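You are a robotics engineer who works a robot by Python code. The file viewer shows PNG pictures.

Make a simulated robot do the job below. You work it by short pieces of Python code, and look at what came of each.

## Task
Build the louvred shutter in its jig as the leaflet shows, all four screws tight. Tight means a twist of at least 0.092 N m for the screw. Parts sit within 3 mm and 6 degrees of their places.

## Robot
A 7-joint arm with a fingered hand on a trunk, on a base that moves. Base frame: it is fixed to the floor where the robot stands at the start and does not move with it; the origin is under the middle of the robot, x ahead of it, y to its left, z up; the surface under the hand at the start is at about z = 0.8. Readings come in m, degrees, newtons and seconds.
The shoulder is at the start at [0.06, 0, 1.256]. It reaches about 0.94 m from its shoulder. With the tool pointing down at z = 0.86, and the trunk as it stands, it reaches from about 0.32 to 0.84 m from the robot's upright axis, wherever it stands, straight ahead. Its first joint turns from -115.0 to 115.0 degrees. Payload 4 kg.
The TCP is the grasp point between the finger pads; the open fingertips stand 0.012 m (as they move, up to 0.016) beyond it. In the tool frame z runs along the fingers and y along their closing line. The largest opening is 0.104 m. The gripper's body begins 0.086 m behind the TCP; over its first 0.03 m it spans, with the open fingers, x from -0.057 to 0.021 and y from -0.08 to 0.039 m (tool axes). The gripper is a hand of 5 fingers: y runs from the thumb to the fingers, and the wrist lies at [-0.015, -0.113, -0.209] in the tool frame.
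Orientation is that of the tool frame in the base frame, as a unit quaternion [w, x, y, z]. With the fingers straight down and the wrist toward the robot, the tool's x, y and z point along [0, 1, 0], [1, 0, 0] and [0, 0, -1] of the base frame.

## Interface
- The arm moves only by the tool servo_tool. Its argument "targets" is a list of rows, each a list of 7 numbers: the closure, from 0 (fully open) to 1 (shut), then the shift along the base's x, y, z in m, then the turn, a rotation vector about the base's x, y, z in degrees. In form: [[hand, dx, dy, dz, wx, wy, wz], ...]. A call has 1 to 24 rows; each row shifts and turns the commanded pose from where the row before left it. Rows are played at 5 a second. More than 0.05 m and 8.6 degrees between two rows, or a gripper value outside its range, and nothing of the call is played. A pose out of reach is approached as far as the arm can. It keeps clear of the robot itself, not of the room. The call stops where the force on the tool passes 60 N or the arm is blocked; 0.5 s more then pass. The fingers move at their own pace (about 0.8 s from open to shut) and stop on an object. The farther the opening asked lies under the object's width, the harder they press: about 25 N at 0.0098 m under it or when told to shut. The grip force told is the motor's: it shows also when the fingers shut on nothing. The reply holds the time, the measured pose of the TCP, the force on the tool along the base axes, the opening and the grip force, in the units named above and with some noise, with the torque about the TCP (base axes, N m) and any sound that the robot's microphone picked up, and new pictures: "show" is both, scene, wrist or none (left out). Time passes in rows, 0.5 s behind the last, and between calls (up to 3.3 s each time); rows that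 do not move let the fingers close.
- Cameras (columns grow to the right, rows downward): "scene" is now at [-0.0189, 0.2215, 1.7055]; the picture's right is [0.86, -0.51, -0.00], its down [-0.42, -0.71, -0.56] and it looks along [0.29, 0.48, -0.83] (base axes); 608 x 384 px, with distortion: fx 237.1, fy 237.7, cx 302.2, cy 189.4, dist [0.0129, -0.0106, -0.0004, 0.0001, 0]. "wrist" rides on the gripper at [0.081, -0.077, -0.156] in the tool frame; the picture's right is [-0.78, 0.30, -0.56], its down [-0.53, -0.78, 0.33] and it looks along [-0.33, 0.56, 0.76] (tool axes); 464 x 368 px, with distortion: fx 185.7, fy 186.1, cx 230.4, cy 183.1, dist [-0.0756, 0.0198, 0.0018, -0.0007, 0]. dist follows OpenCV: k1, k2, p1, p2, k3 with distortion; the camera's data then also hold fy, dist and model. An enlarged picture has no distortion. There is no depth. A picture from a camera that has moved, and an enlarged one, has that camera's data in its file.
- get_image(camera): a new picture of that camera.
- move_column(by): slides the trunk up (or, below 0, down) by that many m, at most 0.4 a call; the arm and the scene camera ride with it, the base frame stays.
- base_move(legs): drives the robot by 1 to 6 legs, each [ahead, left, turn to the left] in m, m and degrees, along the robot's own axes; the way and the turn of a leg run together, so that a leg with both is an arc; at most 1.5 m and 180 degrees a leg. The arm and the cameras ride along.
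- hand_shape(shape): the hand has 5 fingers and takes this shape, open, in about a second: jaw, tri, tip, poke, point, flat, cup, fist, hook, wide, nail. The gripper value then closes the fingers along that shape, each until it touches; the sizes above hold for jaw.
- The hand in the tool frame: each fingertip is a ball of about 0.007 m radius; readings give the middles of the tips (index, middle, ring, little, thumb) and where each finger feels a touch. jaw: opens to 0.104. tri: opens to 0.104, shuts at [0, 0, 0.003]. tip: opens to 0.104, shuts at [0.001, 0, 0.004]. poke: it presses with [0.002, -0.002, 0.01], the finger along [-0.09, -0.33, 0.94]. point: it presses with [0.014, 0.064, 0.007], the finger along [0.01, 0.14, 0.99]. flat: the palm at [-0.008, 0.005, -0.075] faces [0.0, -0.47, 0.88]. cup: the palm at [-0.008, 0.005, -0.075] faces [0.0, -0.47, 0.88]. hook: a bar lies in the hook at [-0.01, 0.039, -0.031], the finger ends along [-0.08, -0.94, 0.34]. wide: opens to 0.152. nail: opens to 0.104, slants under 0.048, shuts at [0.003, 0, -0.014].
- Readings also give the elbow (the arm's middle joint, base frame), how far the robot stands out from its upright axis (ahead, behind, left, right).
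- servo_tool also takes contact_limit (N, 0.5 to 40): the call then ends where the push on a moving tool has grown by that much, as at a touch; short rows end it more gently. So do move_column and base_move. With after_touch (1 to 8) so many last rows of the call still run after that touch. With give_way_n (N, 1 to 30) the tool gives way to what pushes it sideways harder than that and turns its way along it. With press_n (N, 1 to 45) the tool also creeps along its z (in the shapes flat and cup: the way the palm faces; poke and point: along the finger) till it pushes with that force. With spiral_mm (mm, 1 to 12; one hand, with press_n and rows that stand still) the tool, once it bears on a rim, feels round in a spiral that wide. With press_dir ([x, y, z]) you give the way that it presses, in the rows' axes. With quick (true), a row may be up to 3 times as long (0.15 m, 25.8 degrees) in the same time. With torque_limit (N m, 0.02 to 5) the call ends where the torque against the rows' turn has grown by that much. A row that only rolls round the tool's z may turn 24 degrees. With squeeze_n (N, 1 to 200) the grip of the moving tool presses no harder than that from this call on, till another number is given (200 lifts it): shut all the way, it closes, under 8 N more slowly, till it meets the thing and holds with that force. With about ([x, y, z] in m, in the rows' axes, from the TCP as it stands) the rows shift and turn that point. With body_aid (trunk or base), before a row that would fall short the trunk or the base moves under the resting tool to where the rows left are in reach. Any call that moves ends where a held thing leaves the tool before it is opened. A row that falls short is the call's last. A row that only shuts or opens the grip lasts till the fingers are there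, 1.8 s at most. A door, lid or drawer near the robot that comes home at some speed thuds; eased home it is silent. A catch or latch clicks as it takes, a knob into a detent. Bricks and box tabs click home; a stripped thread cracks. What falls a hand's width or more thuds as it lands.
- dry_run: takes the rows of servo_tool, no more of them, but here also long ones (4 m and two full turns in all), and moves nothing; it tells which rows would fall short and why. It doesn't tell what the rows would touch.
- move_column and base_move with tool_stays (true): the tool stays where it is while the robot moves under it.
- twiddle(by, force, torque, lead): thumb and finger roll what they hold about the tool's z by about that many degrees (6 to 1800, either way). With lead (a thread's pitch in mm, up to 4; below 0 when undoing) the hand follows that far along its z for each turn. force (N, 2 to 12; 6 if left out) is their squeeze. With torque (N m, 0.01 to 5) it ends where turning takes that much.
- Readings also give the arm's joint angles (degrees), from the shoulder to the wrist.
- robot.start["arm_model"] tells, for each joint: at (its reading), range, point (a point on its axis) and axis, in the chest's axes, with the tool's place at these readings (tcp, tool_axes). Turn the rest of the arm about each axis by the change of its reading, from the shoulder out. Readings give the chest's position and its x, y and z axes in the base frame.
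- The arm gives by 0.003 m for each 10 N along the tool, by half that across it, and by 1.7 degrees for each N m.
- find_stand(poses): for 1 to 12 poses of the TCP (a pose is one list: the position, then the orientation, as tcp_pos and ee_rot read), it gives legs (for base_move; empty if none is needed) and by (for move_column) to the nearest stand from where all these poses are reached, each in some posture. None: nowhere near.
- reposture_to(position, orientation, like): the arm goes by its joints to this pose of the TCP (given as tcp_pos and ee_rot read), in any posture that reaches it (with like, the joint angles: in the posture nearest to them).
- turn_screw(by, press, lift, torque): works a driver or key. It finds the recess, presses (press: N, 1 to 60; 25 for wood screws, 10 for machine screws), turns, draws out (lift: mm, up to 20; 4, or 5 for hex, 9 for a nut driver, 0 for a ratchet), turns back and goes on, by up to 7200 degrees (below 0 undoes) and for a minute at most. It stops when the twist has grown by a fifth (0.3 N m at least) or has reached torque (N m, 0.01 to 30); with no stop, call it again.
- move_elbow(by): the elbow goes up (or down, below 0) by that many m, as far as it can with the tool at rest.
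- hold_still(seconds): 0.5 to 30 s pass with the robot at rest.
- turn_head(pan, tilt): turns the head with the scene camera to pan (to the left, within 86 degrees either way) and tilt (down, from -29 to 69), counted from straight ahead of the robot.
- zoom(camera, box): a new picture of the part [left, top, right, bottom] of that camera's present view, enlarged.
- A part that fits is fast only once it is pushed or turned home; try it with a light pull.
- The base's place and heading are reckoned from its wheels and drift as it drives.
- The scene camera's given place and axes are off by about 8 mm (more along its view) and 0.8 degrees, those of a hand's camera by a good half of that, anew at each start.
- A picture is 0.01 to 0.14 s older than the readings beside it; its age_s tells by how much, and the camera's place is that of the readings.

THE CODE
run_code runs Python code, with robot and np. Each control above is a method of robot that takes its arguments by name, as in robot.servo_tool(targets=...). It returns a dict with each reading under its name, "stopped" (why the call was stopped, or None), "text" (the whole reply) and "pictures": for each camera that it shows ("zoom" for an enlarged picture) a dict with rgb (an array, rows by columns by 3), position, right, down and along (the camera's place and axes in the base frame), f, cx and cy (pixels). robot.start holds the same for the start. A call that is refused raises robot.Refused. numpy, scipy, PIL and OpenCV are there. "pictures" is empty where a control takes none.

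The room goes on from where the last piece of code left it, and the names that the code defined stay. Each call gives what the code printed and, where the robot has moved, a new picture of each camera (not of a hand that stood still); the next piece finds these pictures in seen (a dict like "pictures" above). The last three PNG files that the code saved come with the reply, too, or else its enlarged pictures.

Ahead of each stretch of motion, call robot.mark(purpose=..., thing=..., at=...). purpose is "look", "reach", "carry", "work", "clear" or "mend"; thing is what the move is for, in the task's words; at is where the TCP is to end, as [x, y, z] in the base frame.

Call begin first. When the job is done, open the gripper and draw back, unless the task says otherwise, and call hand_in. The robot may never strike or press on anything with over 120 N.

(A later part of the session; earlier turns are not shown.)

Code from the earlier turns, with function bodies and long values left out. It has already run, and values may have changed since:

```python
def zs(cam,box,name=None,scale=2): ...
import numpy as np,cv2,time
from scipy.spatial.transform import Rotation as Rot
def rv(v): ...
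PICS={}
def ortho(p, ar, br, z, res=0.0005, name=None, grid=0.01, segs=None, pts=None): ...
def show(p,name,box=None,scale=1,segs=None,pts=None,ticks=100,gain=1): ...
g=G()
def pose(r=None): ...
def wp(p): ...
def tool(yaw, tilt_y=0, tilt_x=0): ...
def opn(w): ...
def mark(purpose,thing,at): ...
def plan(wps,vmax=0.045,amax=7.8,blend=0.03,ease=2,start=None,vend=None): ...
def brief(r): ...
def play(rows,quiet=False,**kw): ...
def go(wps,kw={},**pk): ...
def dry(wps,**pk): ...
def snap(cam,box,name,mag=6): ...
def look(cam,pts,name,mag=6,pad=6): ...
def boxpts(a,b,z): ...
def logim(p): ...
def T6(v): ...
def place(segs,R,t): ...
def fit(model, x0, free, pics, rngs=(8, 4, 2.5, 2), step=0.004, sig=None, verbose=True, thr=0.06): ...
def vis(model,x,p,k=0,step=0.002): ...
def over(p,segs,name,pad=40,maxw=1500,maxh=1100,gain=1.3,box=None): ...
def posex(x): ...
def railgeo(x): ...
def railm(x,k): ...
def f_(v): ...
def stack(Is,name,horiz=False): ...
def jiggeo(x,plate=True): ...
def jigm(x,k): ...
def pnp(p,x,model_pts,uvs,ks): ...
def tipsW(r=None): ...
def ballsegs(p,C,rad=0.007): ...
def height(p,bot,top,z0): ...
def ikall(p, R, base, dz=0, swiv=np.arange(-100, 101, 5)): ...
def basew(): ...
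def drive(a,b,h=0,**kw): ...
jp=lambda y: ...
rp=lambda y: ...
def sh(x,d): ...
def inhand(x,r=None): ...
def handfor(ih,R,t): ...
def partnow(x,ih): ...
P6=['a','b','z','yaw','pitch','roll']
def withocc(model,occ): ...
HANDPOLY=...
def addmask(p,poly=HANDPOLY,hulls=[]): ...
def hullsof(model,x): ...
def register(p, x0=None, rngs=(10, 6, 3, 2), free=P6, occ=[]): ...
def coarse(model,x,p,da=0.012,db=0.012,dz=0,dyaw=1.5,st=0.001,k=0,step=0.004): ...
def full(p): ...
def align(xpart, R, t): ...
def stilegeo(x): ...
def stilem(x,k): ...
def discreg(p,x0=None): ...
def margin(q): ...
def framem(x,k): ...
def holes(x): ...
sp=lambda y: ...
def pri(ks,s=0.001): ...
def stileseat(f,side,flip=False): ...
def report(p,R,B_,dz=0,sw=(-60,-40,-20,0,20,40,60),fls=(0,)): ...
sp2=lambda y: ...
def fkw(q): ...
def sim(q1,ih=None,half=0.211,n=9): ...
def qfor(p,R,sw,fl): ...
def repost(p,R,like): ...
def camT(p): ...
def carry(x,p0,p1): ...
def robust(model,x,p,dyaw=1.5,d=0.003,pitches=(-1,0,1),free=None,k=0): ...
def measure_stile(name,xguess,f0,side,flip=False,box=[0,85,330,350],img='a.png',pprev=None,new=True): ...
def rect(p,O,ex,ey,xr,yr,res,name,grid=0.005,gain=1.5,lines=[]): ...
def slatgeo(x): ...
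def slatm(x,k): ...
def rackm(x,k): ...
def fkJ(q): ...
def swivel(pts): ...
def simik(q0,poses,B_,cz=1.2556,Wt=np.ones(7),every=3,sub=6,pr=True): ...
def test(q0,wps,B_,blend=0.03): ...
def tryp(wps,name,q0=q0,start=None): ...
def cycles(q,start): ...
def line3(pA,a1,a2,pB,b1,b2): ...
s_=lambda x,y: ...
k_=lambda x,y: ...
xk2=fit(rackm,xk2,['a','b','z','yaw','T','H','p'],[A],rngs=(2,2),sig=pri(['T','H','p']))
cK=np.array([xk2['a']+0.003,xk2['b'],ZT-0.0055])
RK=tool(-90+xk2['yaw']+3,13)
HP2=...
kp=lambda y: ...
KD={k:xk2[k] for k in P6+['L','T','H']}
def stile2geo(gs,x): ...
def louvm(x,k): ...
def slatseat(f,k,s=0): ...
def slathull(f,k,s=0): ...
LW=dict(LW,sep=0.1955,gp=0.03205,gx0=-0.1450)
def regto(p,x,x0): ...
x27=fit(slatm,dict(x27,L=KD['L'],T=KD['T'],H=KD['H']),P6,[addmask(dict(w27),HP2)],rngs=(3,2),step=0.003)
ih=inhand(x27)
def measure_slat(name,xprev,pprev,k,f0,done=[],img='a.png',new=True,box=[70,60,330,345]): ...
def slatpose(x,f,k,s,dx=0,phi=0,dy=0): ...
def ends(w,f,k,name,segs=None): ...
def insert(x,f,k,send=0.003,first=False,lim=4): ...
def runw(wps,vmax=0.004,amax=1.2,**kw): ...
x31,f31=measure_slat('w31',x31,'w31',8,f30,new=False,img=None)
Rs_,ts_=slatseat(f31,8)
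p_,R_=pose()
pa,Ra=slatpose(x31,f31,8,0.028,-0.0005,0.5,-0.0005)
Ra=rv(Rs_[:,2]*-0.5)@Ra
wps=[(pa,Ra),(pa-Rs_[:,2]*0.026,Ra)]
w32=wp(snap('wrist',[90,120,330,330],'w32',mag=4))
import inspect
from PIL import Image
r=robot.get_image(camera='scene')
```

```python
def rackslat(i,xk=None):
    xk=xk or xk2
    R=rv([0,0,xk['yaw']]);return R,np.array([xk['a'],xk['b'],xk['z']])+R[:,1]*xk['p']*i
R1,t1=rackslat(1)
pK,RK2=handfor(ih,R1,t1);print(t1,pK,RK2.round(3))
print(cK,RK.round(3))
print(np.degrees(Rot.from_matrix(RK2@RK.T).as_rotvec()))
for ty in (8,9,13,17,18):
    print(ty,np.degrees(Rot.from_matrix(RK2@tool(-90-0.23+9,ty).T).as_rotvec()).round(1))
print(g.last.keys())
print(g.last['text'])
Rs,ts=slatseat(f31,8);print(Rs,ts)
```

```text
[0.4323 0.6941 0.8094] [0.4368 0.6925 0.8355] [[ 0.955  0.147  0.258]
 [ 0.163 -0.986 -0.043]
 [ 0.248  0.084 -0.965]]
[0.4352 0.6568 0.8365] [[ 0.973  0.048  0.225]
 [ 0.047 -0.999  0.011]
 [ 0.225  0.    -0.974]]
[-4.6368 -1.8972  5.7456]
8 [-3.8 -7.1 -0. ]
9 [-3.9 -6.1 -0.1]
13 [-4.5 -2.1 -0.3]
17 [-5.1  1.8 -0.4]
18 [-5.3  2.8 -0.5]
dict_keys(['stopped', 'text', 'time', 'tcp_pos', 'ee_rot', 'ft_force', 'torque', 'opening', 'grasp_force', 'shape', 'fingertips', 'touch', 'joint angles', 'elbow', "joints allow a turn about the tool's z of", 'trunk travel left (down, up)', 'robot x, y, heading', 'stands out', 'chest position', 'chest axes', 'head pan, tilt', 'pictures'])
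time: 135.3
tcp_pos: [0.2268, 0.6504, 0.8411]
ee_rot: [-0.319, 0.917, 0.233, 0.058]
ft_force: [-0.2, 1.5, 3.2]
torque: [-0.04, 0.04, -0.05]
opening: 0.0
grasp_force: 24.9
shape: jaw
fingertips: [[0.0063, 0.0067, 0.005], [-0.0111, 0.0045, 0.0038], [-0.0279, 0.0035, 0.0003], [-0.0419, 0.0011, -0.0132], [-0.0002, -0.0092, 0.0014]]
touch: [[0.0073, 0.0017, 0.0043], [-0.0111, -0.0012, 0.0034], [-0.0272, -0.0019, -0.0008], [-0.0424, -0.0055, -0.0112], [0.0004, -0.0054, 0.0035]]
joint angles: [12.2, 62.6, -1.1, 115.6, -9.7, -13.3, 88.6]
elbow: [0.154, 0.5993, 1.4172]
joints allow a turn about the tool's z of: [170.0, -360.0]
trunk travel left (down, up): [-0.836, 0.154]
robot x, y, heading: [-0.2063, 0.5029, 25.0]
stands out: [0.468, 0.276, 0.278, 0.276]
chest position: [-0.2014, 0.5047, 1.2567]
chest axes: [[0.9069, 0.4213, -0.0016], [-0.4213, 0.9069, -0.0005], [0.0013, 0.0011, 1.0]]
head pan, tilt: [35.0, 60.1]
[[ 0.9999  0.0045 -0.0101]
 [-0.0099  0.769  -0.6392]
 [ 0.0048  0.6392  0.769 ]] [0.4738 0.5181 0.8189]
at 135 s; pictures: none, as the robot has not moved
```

```python
RKn=rv([-4.5,0,0])@tool(-90-0.23+9,13)
def pickpose(i,xk=None):
    R1,t1=rackslat(i,xk)
    return np.array([t1[0]+0.004,t1[1]-0.001,0.8360]),RKn
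pK,RK_=pickpose(1)
p,R=pose();Rs,ts=slatseat(f31,8)
o=opn(0.022)
wps=[(p+Rs[:,2]*0.032,R,o),(np.array([0.455,0.59,0.892]),Rot.from_matrix(R).as_matrix()@Rot.from_rotvec(0.55*Rot.from_matrix(R.T@RK_).as_rotvec()).as_matrix(),o),(pK+[0,-0.003,0.042],RK_,o),(pK+[0,0,0.02],RK_,o)]
rows=plan(wps);print(len(rows));print(np.round(rows,3))
dry(wps)
```

```text
9
[[ 0.912  0.003 -0.008  0.01   0.    -0.     0.   ]
 [ 0.788 -0.001 -0.003  0.016 -1.247 -0.599  0.038]
 [ 0.788 -0.022  0.029  0.009 -6.246 -2.998  0.188]
 [ 0.788 -0.023  0.031  0.009 -6.246 -2.998  0.188]
 [ 0.788 -0.023  0.031  0.005 -6.229 -2.99   0.187]
 [ 0.788 -0.023  0.032 -0.004 -6.109 -2.932  0.184]
 [ 0.788 -0.023  0.032 -0.005 -6.109 -2.932  0.184]
 [ 0.788 -0.011  0.015 -0.011 -2.717 -1.304  0.082]
 [ 0.788 -0.001  0.002 -0.013  0.     0.     0.   ]]
9 every row is in reach
fingertips at the last pose, as now bent (base frame): [[0.114, 0.811, 0.854], [0.099, 0.803, 0.851], [0.084, 0.794, 0.851], [0.068, 0.787, 0.86], [0.1, 0.82, 0.854]]
at 135 s; pictures: scene, wrist
```

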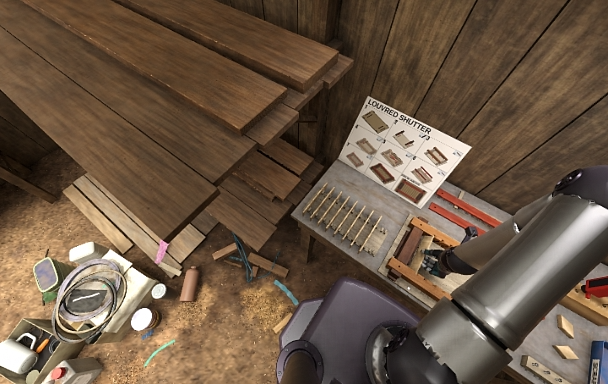

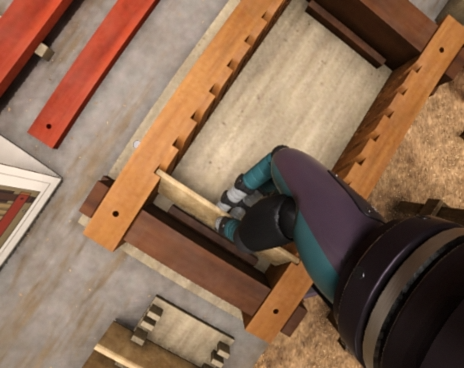

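```python
def slerp(Ra,Rb,u): return Ra@Rot.from_rotvec(u*Rot.from_matrix(Ra.T@Rb).as_rotvec()).as_matrix()
def topick(i,f,k,back=0.05,xk=None):
    pK,RK_=pickpose(i,xk);p,R=pose();Rs,ts=slatseat(f,k);o=opn(0.022)
    p1=p+Rs[:,2]*back
    pm=0.5*(p1+pK);pm[2]=0.895
    return [(p1,R,o),(pm,slerp(R,RK_,0.55),o),(pK+[0,-0.003,0.045],RK_,o),(pK+[0,0,0.02],RK_,o)]
wps=topick(1,f31,8)
mark('clear','slat',wps[0][0])
r=play([[opn(0.022),0,0,0,0,0,0]])
w=snap('wrist',[90,20,430,345],'w33',mag=4)
mark('reach','slat',pickpose(1)[0])
r=go(wps,blend=0.02)
w=wp(snap('wrist',[90,20,430,345],'w34',mag=4))
over(w,vis(rackm,dict(xk2,ids=[1,2,3,4]),w),'a.png',box=full(w),gain=1.2)
show(PICS['w33'],'b.png')
```

```text
t 136.5 p [0.4771 0.4966 0.8408] y [ 0.134 -0.818 -0.559] z [ 0.22   0.575 -0.788] F [ 0.5 -0.3 -0.1] M [-0.    0.01  0.02] open 0.0225 grip 0.0 q [12.2, 62.8, -1.1, 115.6, -9.7, -13.6, 88.5] | stop: None | mean force: [0.32, 0.56, 0.86] ; joints allow a turn about the tool's z of: [170.0, -360.0]
t 139.7 p [0.435  0.6917 0.8574] y [ 0.155 -0.985  0.074] z [ 0.23  -0.037 -0.973] F [-0.   0.1 -0.5] M [-0.01 -0.    0.  ] open 0.0224 grip 0.1 q [-84.7, 83.7, -45.7, 104.1, 26.9, 32.6, 121.9] | stop: None | joints allow a turn about the tool's z of: [140.0, -70.0]
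at 140 s; pictures: scene, wrist, a.png, b.png
```

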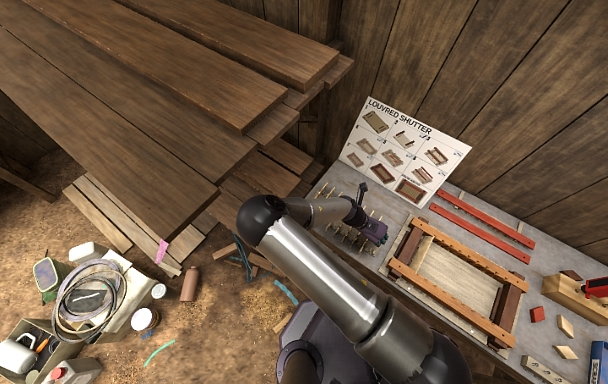

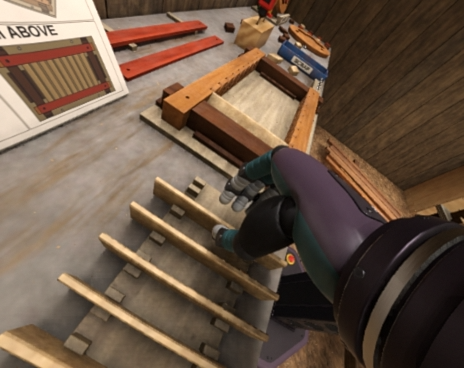

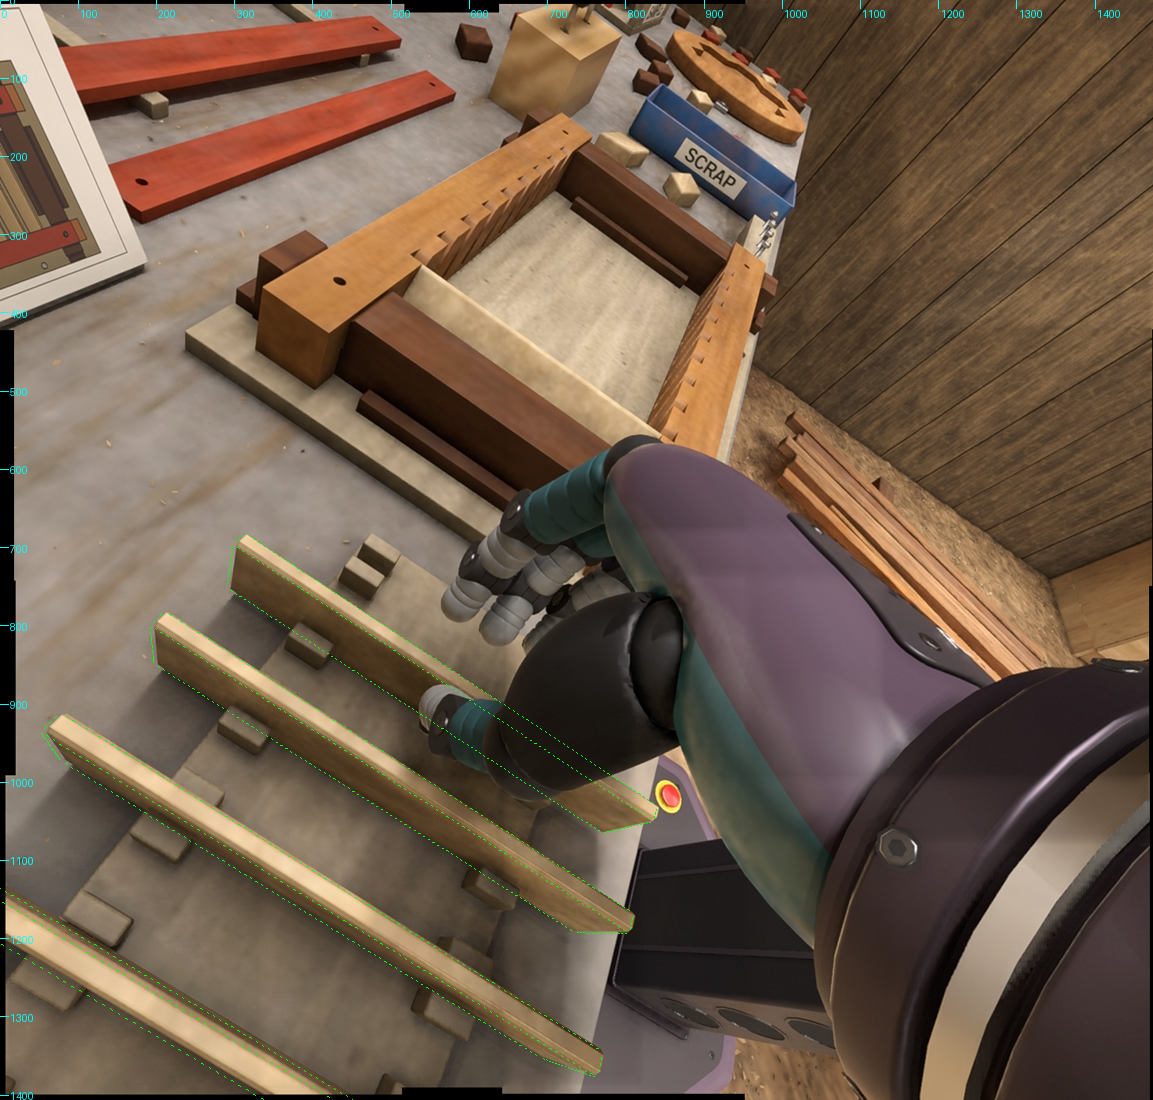

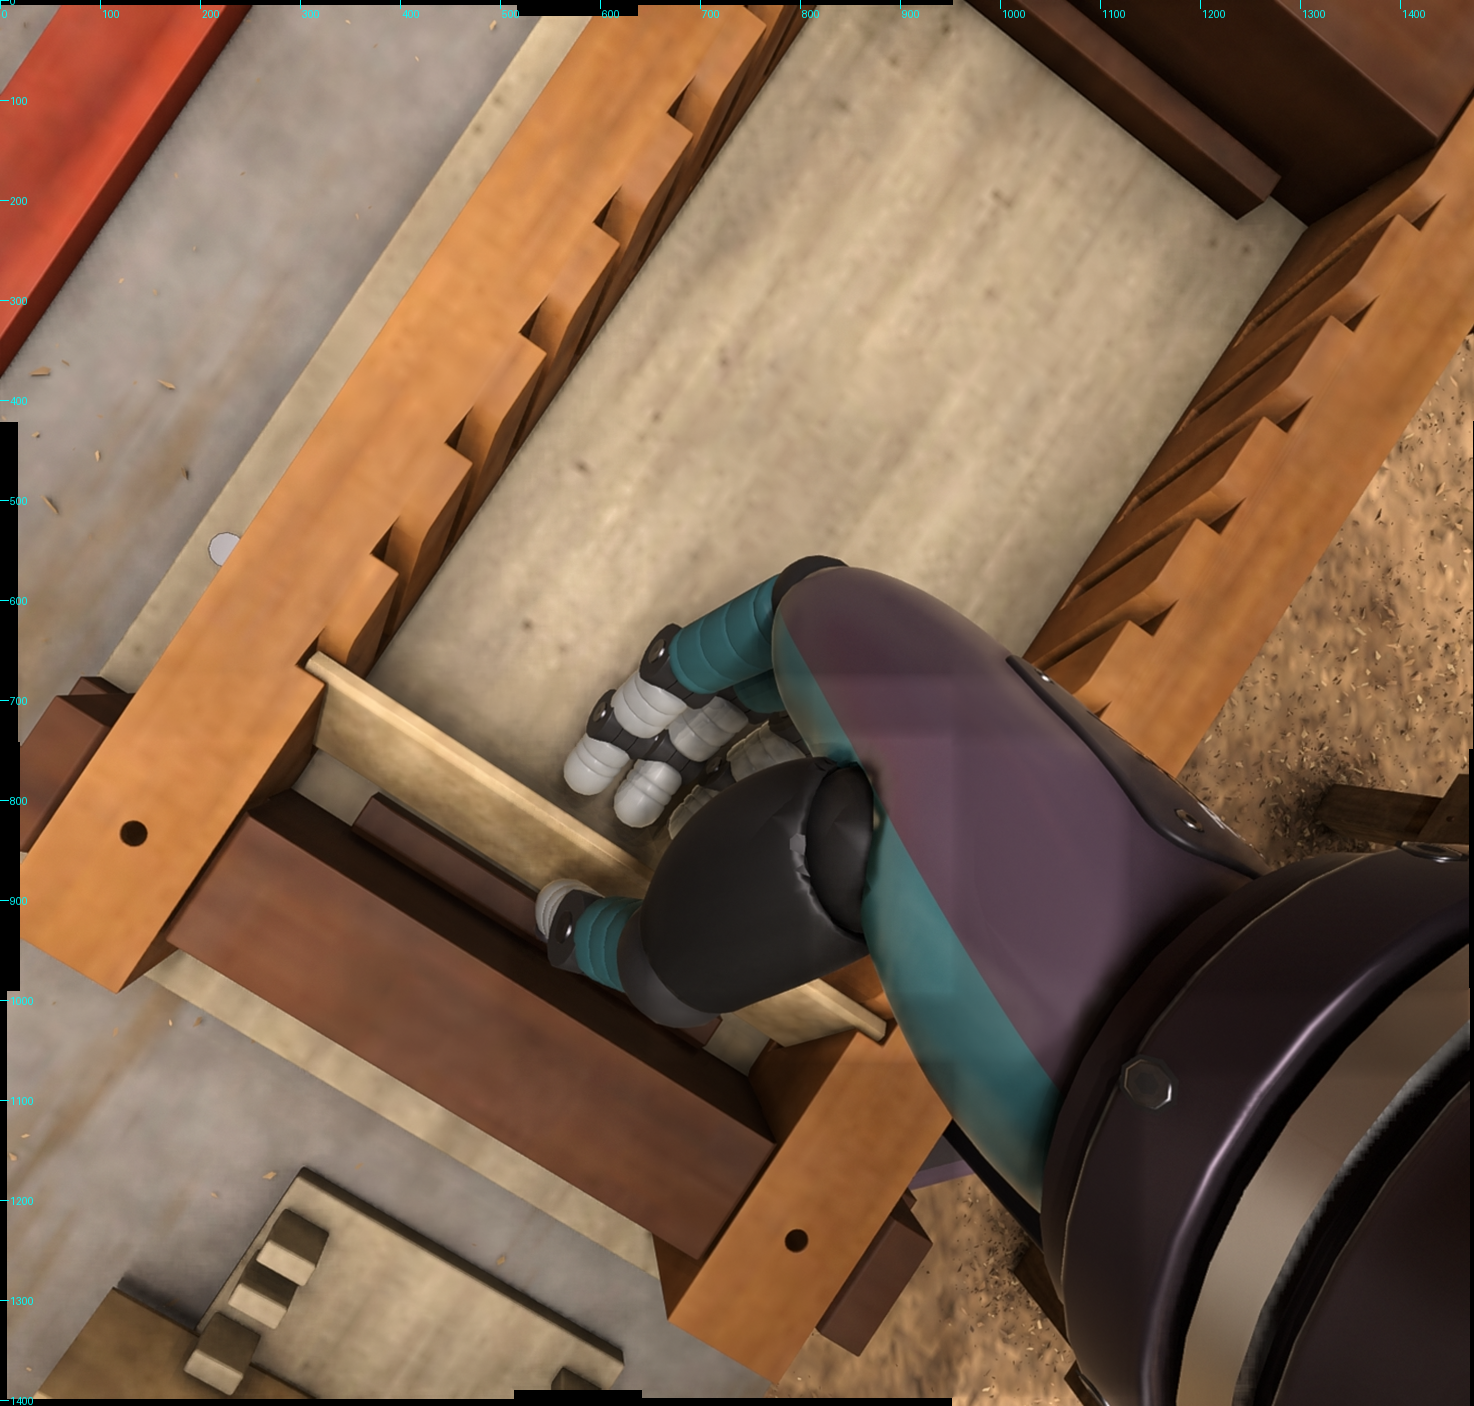

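```python
def seatedx(f,k,s=0):
    Rs,ts=slatseat(f,k,s);y,pi,ro=Rot.from_matrix(Rs).as_euler('ZYX',degrees=True)
    return dict(KD,a=ts[0],b=ts[1],z=ts[2],yaw=y,pitch=pi,roll=ro)
w=wp(PICS['w33'])
A=addmask(dict(w),HANDPOLY,hulls=[slathull(f31,8)])
f33=fit(louvm,f31,P6,[A],rngs=(4,2,2))
A=addmask(dict(w),HANDPOLY)
x33=fit(slatm,seatedx(f33,8),['a','b','z','pitch','yaw'],[A],rngs=(6,3,2))
Rs,ts=slatseat(f33,8);R,t=posex(x33)
for s in(1,-1): print((1000*Rs.T@(R@[s*0.0878,0,0]+t-(Rs@[s*0.0878,0,0]+ts))).round(1))
top=t+R@[0,0,0.0324];print('slat top',top,'stile top',f33['z']+f33['sH'])
over(w,vis(slatm,x33,w)+vis(louvm,f33,w),'b.png',box=[200,550,1000,1100],gain=1.2)
w=wp(PICS['w34'])
A=addmask(dict(w),HANDPOLY)
xk34=fit(rackm,dict(xk2,ids=[1,2,3]),['a','b','z','yaw'],[A],rngs=(6,3,2))
over(w,vis(rackm,xk34,w),'a.png',box=[0,600,900,1400],gain=1.2)
print(pickpose(1,xk34)[0],pose()[0])
```

```text
n [573] med 0.31 in 0.92 a=0.4735(0.0000) b=0.3790(0.0000) z=0.8147(0.0000) yaw=-0.3131(0.0087) pitch=-0.2294(0.0331) roll=-0.0738(0.0158)
n [85] med 0.33 in 0.96 a=0.4747(0.0002) b=0.5186(0.0001) z=0.8193(0.0005) pitch=-0.3728(0.5094) yaw=-0.5263(0.1030)
[ 0.5 -0.2  0.1]
[ 0.5 -0.3 -0.4]
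slat top [0.4744 0.4979 0.8442] stile top 0.8499886337907945
n [367] med 0.36 in 0.88 a=0.4316(0.0001) b=0.6560(0.0000) z=0.8080(0.0001) yaw=-0.3212(0.0154)
[0.4358 0.6923 0.836 ] [0.435  0.6917 0.8574]
at 140 s; pictures: b.png, a.png
```

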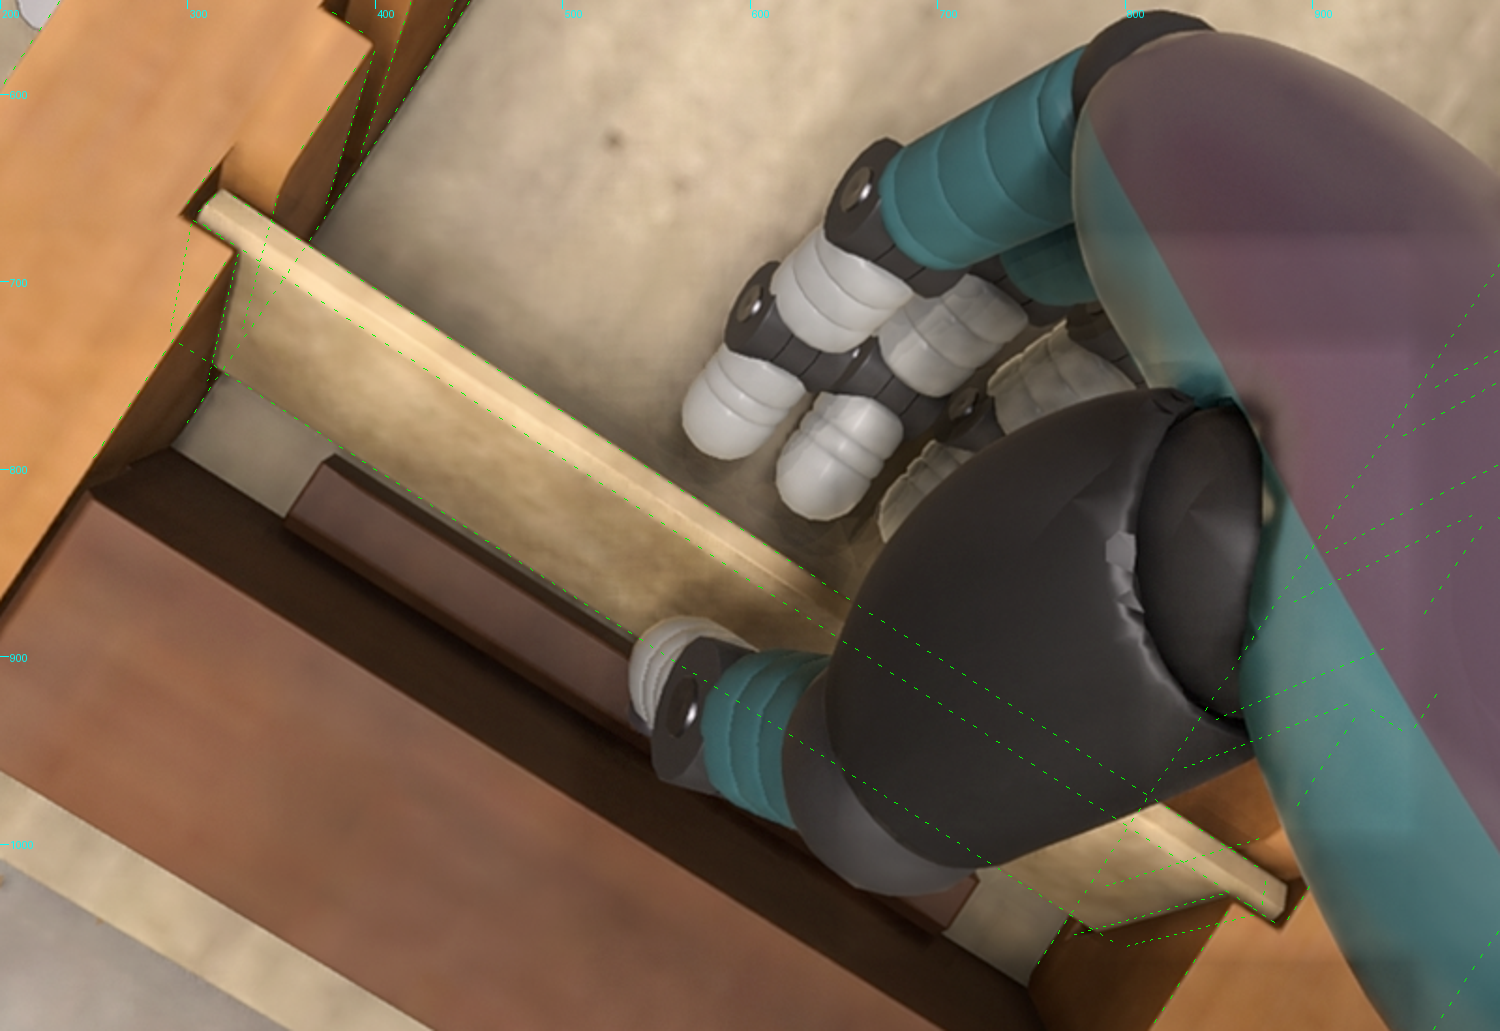

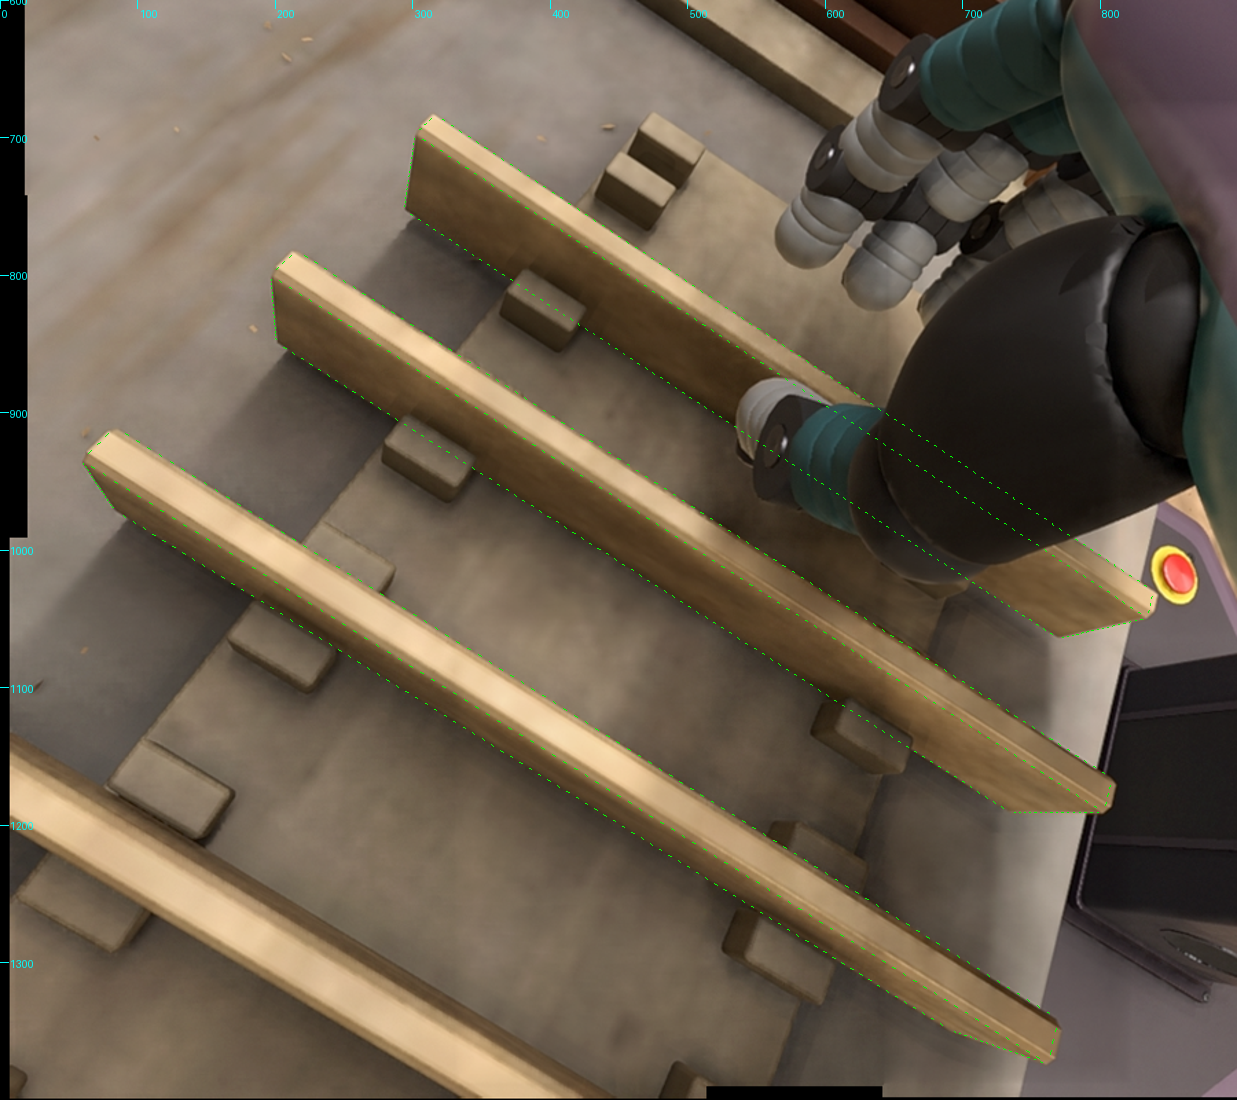

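```python
def pickpose(i,xk=None):
    xk=xk or xk2
    R1,t1=rackslat(i,xk)
    return np.array([t1[0]+0.004,t1[1]-0.001,t1[2]+0.0266]),RKn
def grab(i,xk):
    pK,RK_=pickpose(i,xk)
    mark('reach','slat',pK)
    r=go([(pK,RK_)],kw=dict(contact_limit=4),vmax=0.008,ease=0)
    if r['stopped']: return False
    r=play([[1,0,0,0,0,0,0]])
    print('touch',r['touch'])
    return True
def tocarry(f,k,s=0.055,lift=0.04):
    p,R=pose();Rs,ts=slatseat(f,k,s);pT,RT=handfor(ih,Rs,ts)
    p1=p+[0,0,0.026]
    p2=p+[0.005,-0.025,0.026+lift]
    return [(p1,R),(p2,slerp(R,RT,0.15)),(pT+Rs[:,2]*0.012+[0,0.02,0.012],RT),(pT,RT)]
ok=grab(1,xk34)
w=snap('wrist',[90,20,430,345],'w35',mag=4)
wps=tocarry(f33,7);print([np.round(w_[0],3) for w_ in wps]);print(np.round(plan(wps,blend=0.015),3))
show(PICS['w35'],'a.png')
```

```text
t 141.2 p [0.4398 0.6925 0.8352] y [ 0.154 -0.985  0.079] z [ 0.221 -0.044 -0.974] F [0.8 1.  0.6] M [-0.03 -0.01  0.02] open 0.0224 grip 0.0 q [-83.5, 87.0, -44.5, 101.0, 27.5, 32.6, 122.8] | stop: None | joints allow a turn about the tool's z of: [130.0, -70.0]
t 142.9 p [0.4394 0.6921 0.835 ] y [ 0.152 -0.985  0.081] z [ 0.22  -0.046 -0.974] F [-0.   0.2  0.3] M [-0.03 -0.05  0.06] open 0.0011 grip 25.0 q [-83.5, 87.0, -44.5, 101.0, 27.4, 32.8, 122.9] | stop: None | mean force: [-0.1, -0.15, -0.14] ; touch: [[0.0064, 0.0045, 0.0039], [-0.011, 0.0004, 0.0026], [-0.0271, -0.0026, -0.0001], -, [0.0014, -0.0032, 0.0019]] ; joints allow a turn about the tool's z of: [130.0, -70.0]
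touch [[0.0064, 0.0045, 0.0039], [-0.011, 0.0004, 0.0026], [-0.0271, -0.0026, -0.0001], None, [0.0014, -0.0032, 0.0019]]
[array([0.439, 0.692, 0.861]), array([0.444, 0.667, 0.901]), array([0.478, 0.446, 0.902]), array([0.478, 0.433, 0.881])]
[[ 1.     0.    -0.     0.013  0.     0.     0.   ]
 [ 1.     0.005 -0.006  0.025  1.687  0.651 -0.047]
 [ 1.     0.015 -0.021  0.027  4.936  1.906 -0.137]
 [ 1.     0.022 -0.033  0.001  5.726  2.211 -0.159]
 [ 1.     0.022 -0.034  0.     5.726  2.211 -0.159]
 [ 1.     0.022 -0.034  0.     5.726  2.211 -0.159]
 [ 1.     0.022 -0.034  0.     5.726  2.211 -0.159]
 [ 1.     0.022 -0.034  0.     5.726  2.211 -0.159]
 [ 1.     0.011 -0.018 -0.01   2.237  0.864 -0.062]
 [ 1.     0.003 -0.006 -0.012  0.     0.     0.   ]]
at 143 s; pictures: scene, wrist, a.png
```

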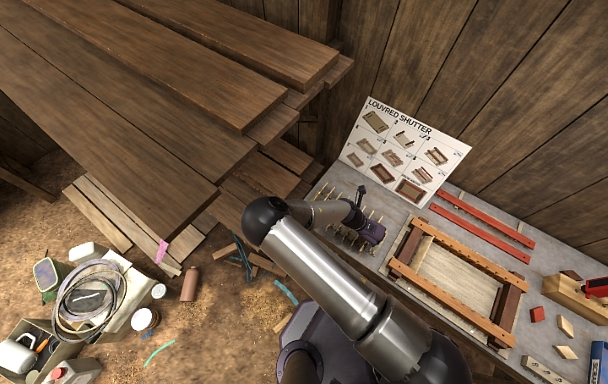

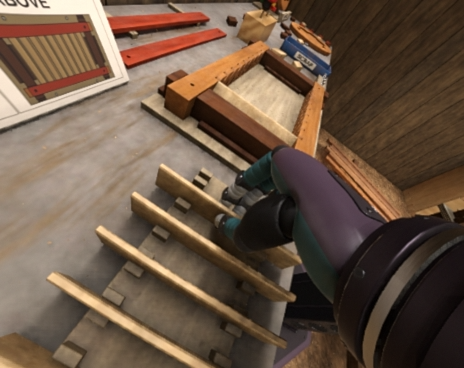

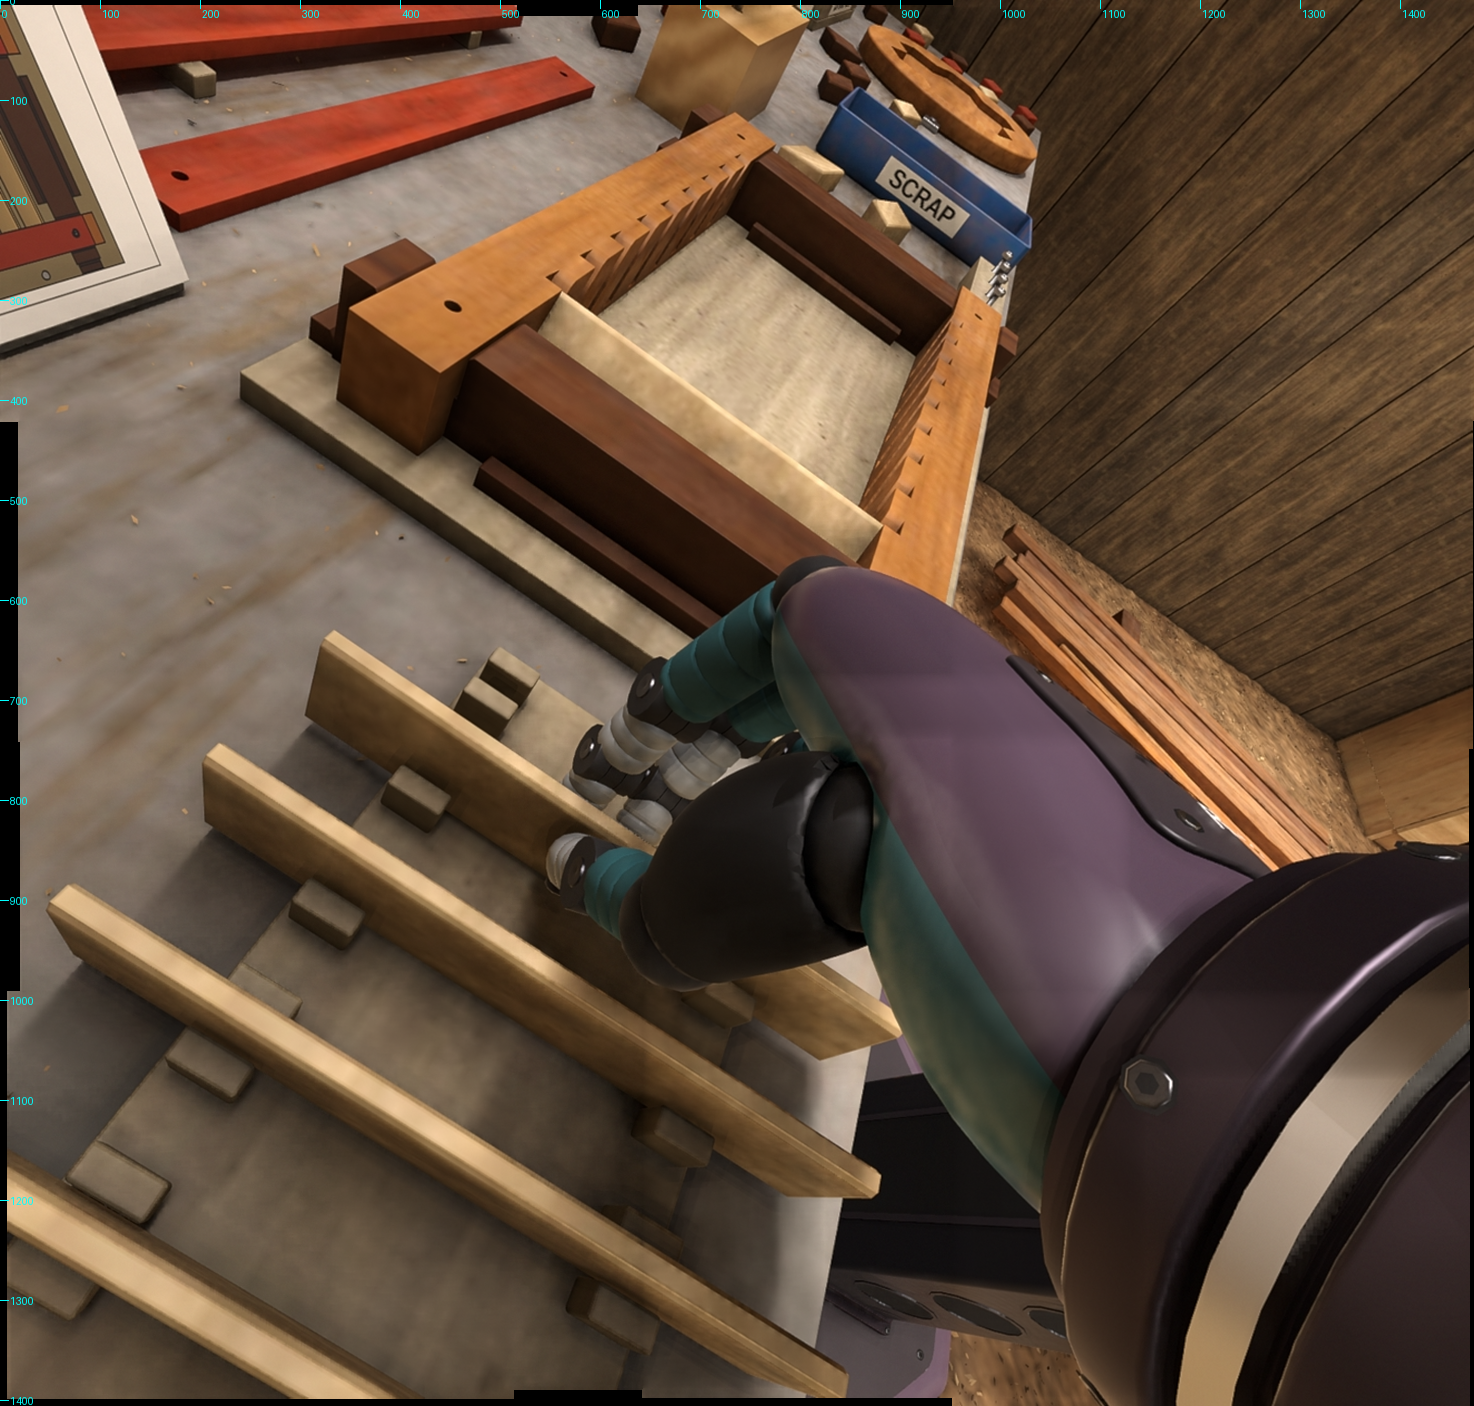

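```python
def rackx(i,xk):
    R1,t1=rackslat(i,xk);return dict(KD,a=t1[0],b=t1[1],z=t1[2],yaw=xk['yaw'],pitch=0,roll=0)
def heldslat(name,i,xk,img='a.png'):
    w=wp(PICS[name]);A=addmask(dict(w),HP2,hulls=hullsof(slatm,rackx(i+1,xk)) if i<8 else [])
    x=robust(slatm,rackx(i,xk),A,dyaw=1.0,d=0.005,pitches=(0,))
    if img: over(w,vis(slatm,x,w),img,box=[200,550,1000,1150],gain=1.2)
    return x
x35=heldslat('w35',1,xk34,img='b.png')
ih2=inhand(x35);print(ih2[1],ih[1],np.degrees(Rot.from_matrix(ih2[0]@ih[0].T).as_rotvec()))
```

```text
n [93] med 0.14 in 0.97 a=0.4333(0.0001) b=0.6943(0.0001) z=0.8104(0.0002) yaw=-0.6454(0.1773) pitch=0.1264(0.3099) roll=2.6958(0.1513)
[-0.0107 -0.0051  0.0225] [-0.0105 -0.0044  0.024 ] [2.2882 2.5079 1.309 ]
at 143 s; pictures: b.png
```

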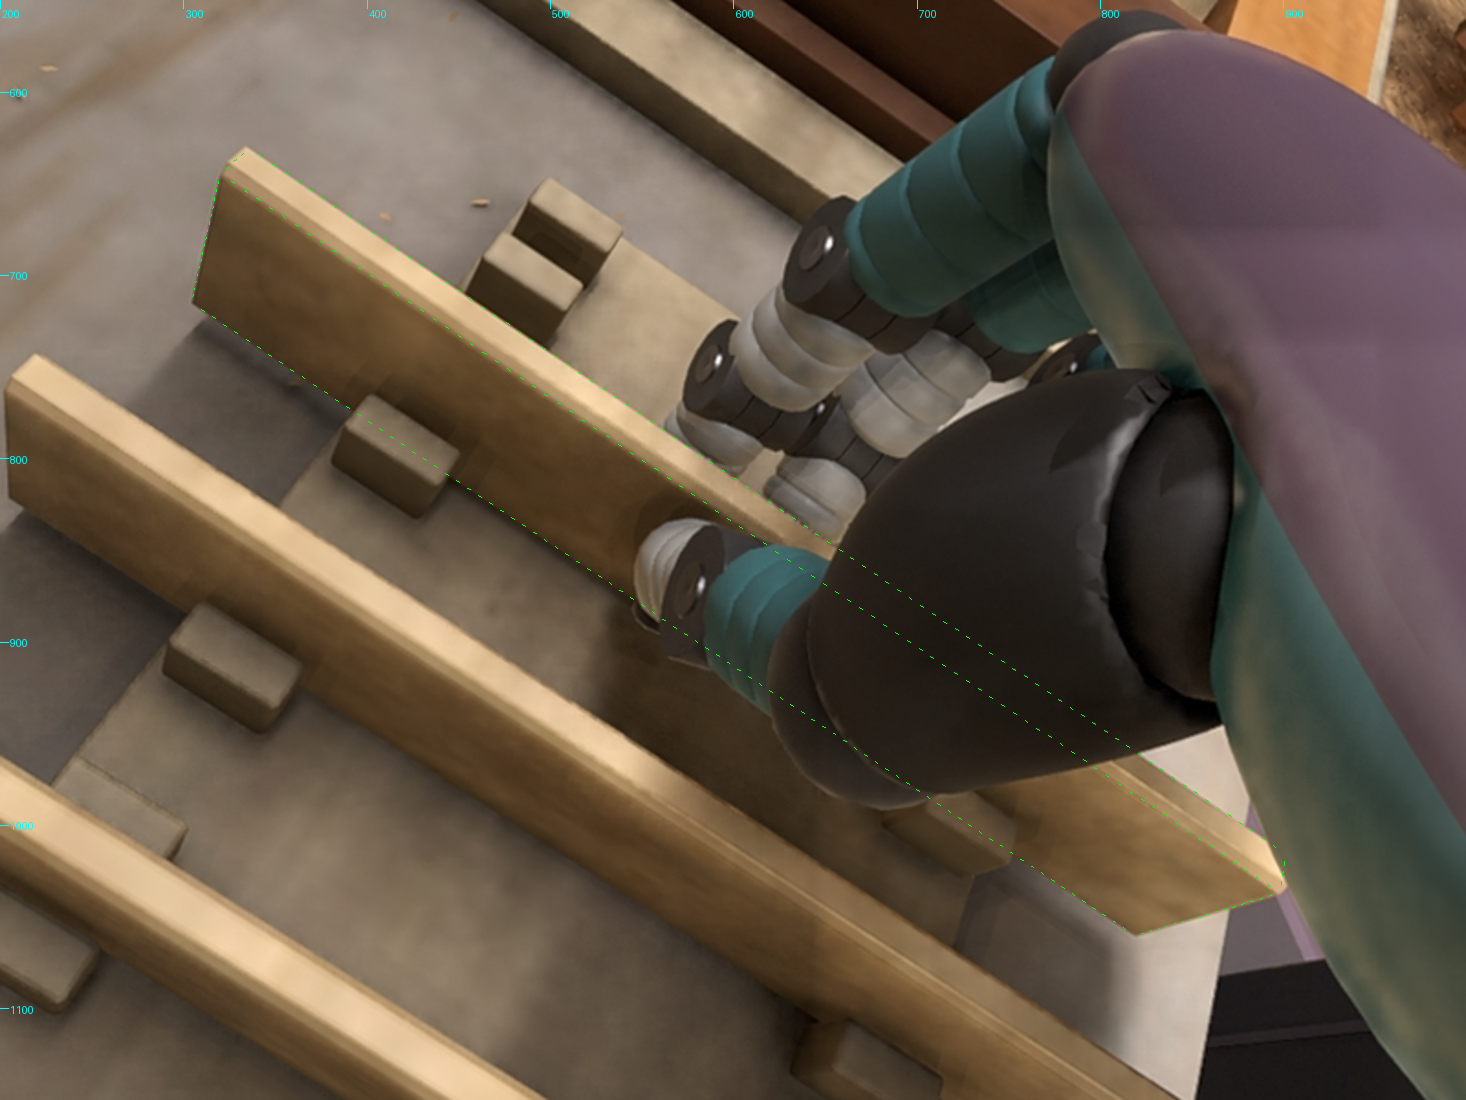

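```python
def tocarry(ihx,f,k,s=0.053,top=0.902):
    p,R=pose();Rs,ts=slatseat(f,k,s);pT,RT=handfor(ihx,Rs,ts)
    p1=p+[0,0,0.032]
    p2=p+[0.005,-0.03,0];p2[2]=top
    return [(p1,R),(p2,slerp(R,RT,0.15)),(pT+Rs[:,2]*0.012+[0,0.02,0.012],RT),(pT,RT)]
wps=tocarry(ih2,f33,7)
mark('carry','slat',wps[-1][0])
r=go(wps,blend=0.014)
x36,f36=measure_slat('w36',x35,'w35',7,f33,done=[8],box=[90,20,430,345])
print(pose()[0],wps[-1][0])
```

```text
t 146.1 p [0.4782 0.4346 0.8783] y [ 0.156 -0.835 -0.528] z [ 0.229  0.55  -0.803] F [-0.2  0.3 -1. ] M [0. 0. 0.] open 0.0001 grip 24.7 q [16.6, 56.6, -6.3, 116.5, -37.1, -11.7, 108.6] | stop: None | touch: [[0.0056, 0.0039, 0.0035], [-0.0099, 0.0003, 0.0032], [-0.0265, -0.0038, -0.0006], -, [0.0, -0.0029, 0.003]] ; joints allow a turn about the tool's z of: [170.0, -350.0]
n [93] med 0.17 in 0.89 a=0.4727(0.0002) b=0.4499(0.0001) z=0.8618(0.0004) yaw=-2.0777(0.0754) pitch=-0.1039(0.7312) roll=39.4281(0.2398)
n [611] med 0.17 in 0.96 a=0.4737(0.0000) b=0.3776(0.0001) z=0.8148(0.0001) yaw=-0.2881(0.0070) pitch=-0.3211(0.0406) roll=-0.1889(0.0146) sep=0.1959(0.0001) sdb=-0.0005(0.0001)
far  end (length, across, out) mm [-1.1 -2.4 56.5]
near end (length, across, out) mm [-1.   1.9 53.8]
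rot [-0.39 -0.88 -1.4 ]
[0.4782 0.4346 0.8783] [0.4795 0.436  0.8786]
at 146 s; pictures: scene, wrist, a.png
```

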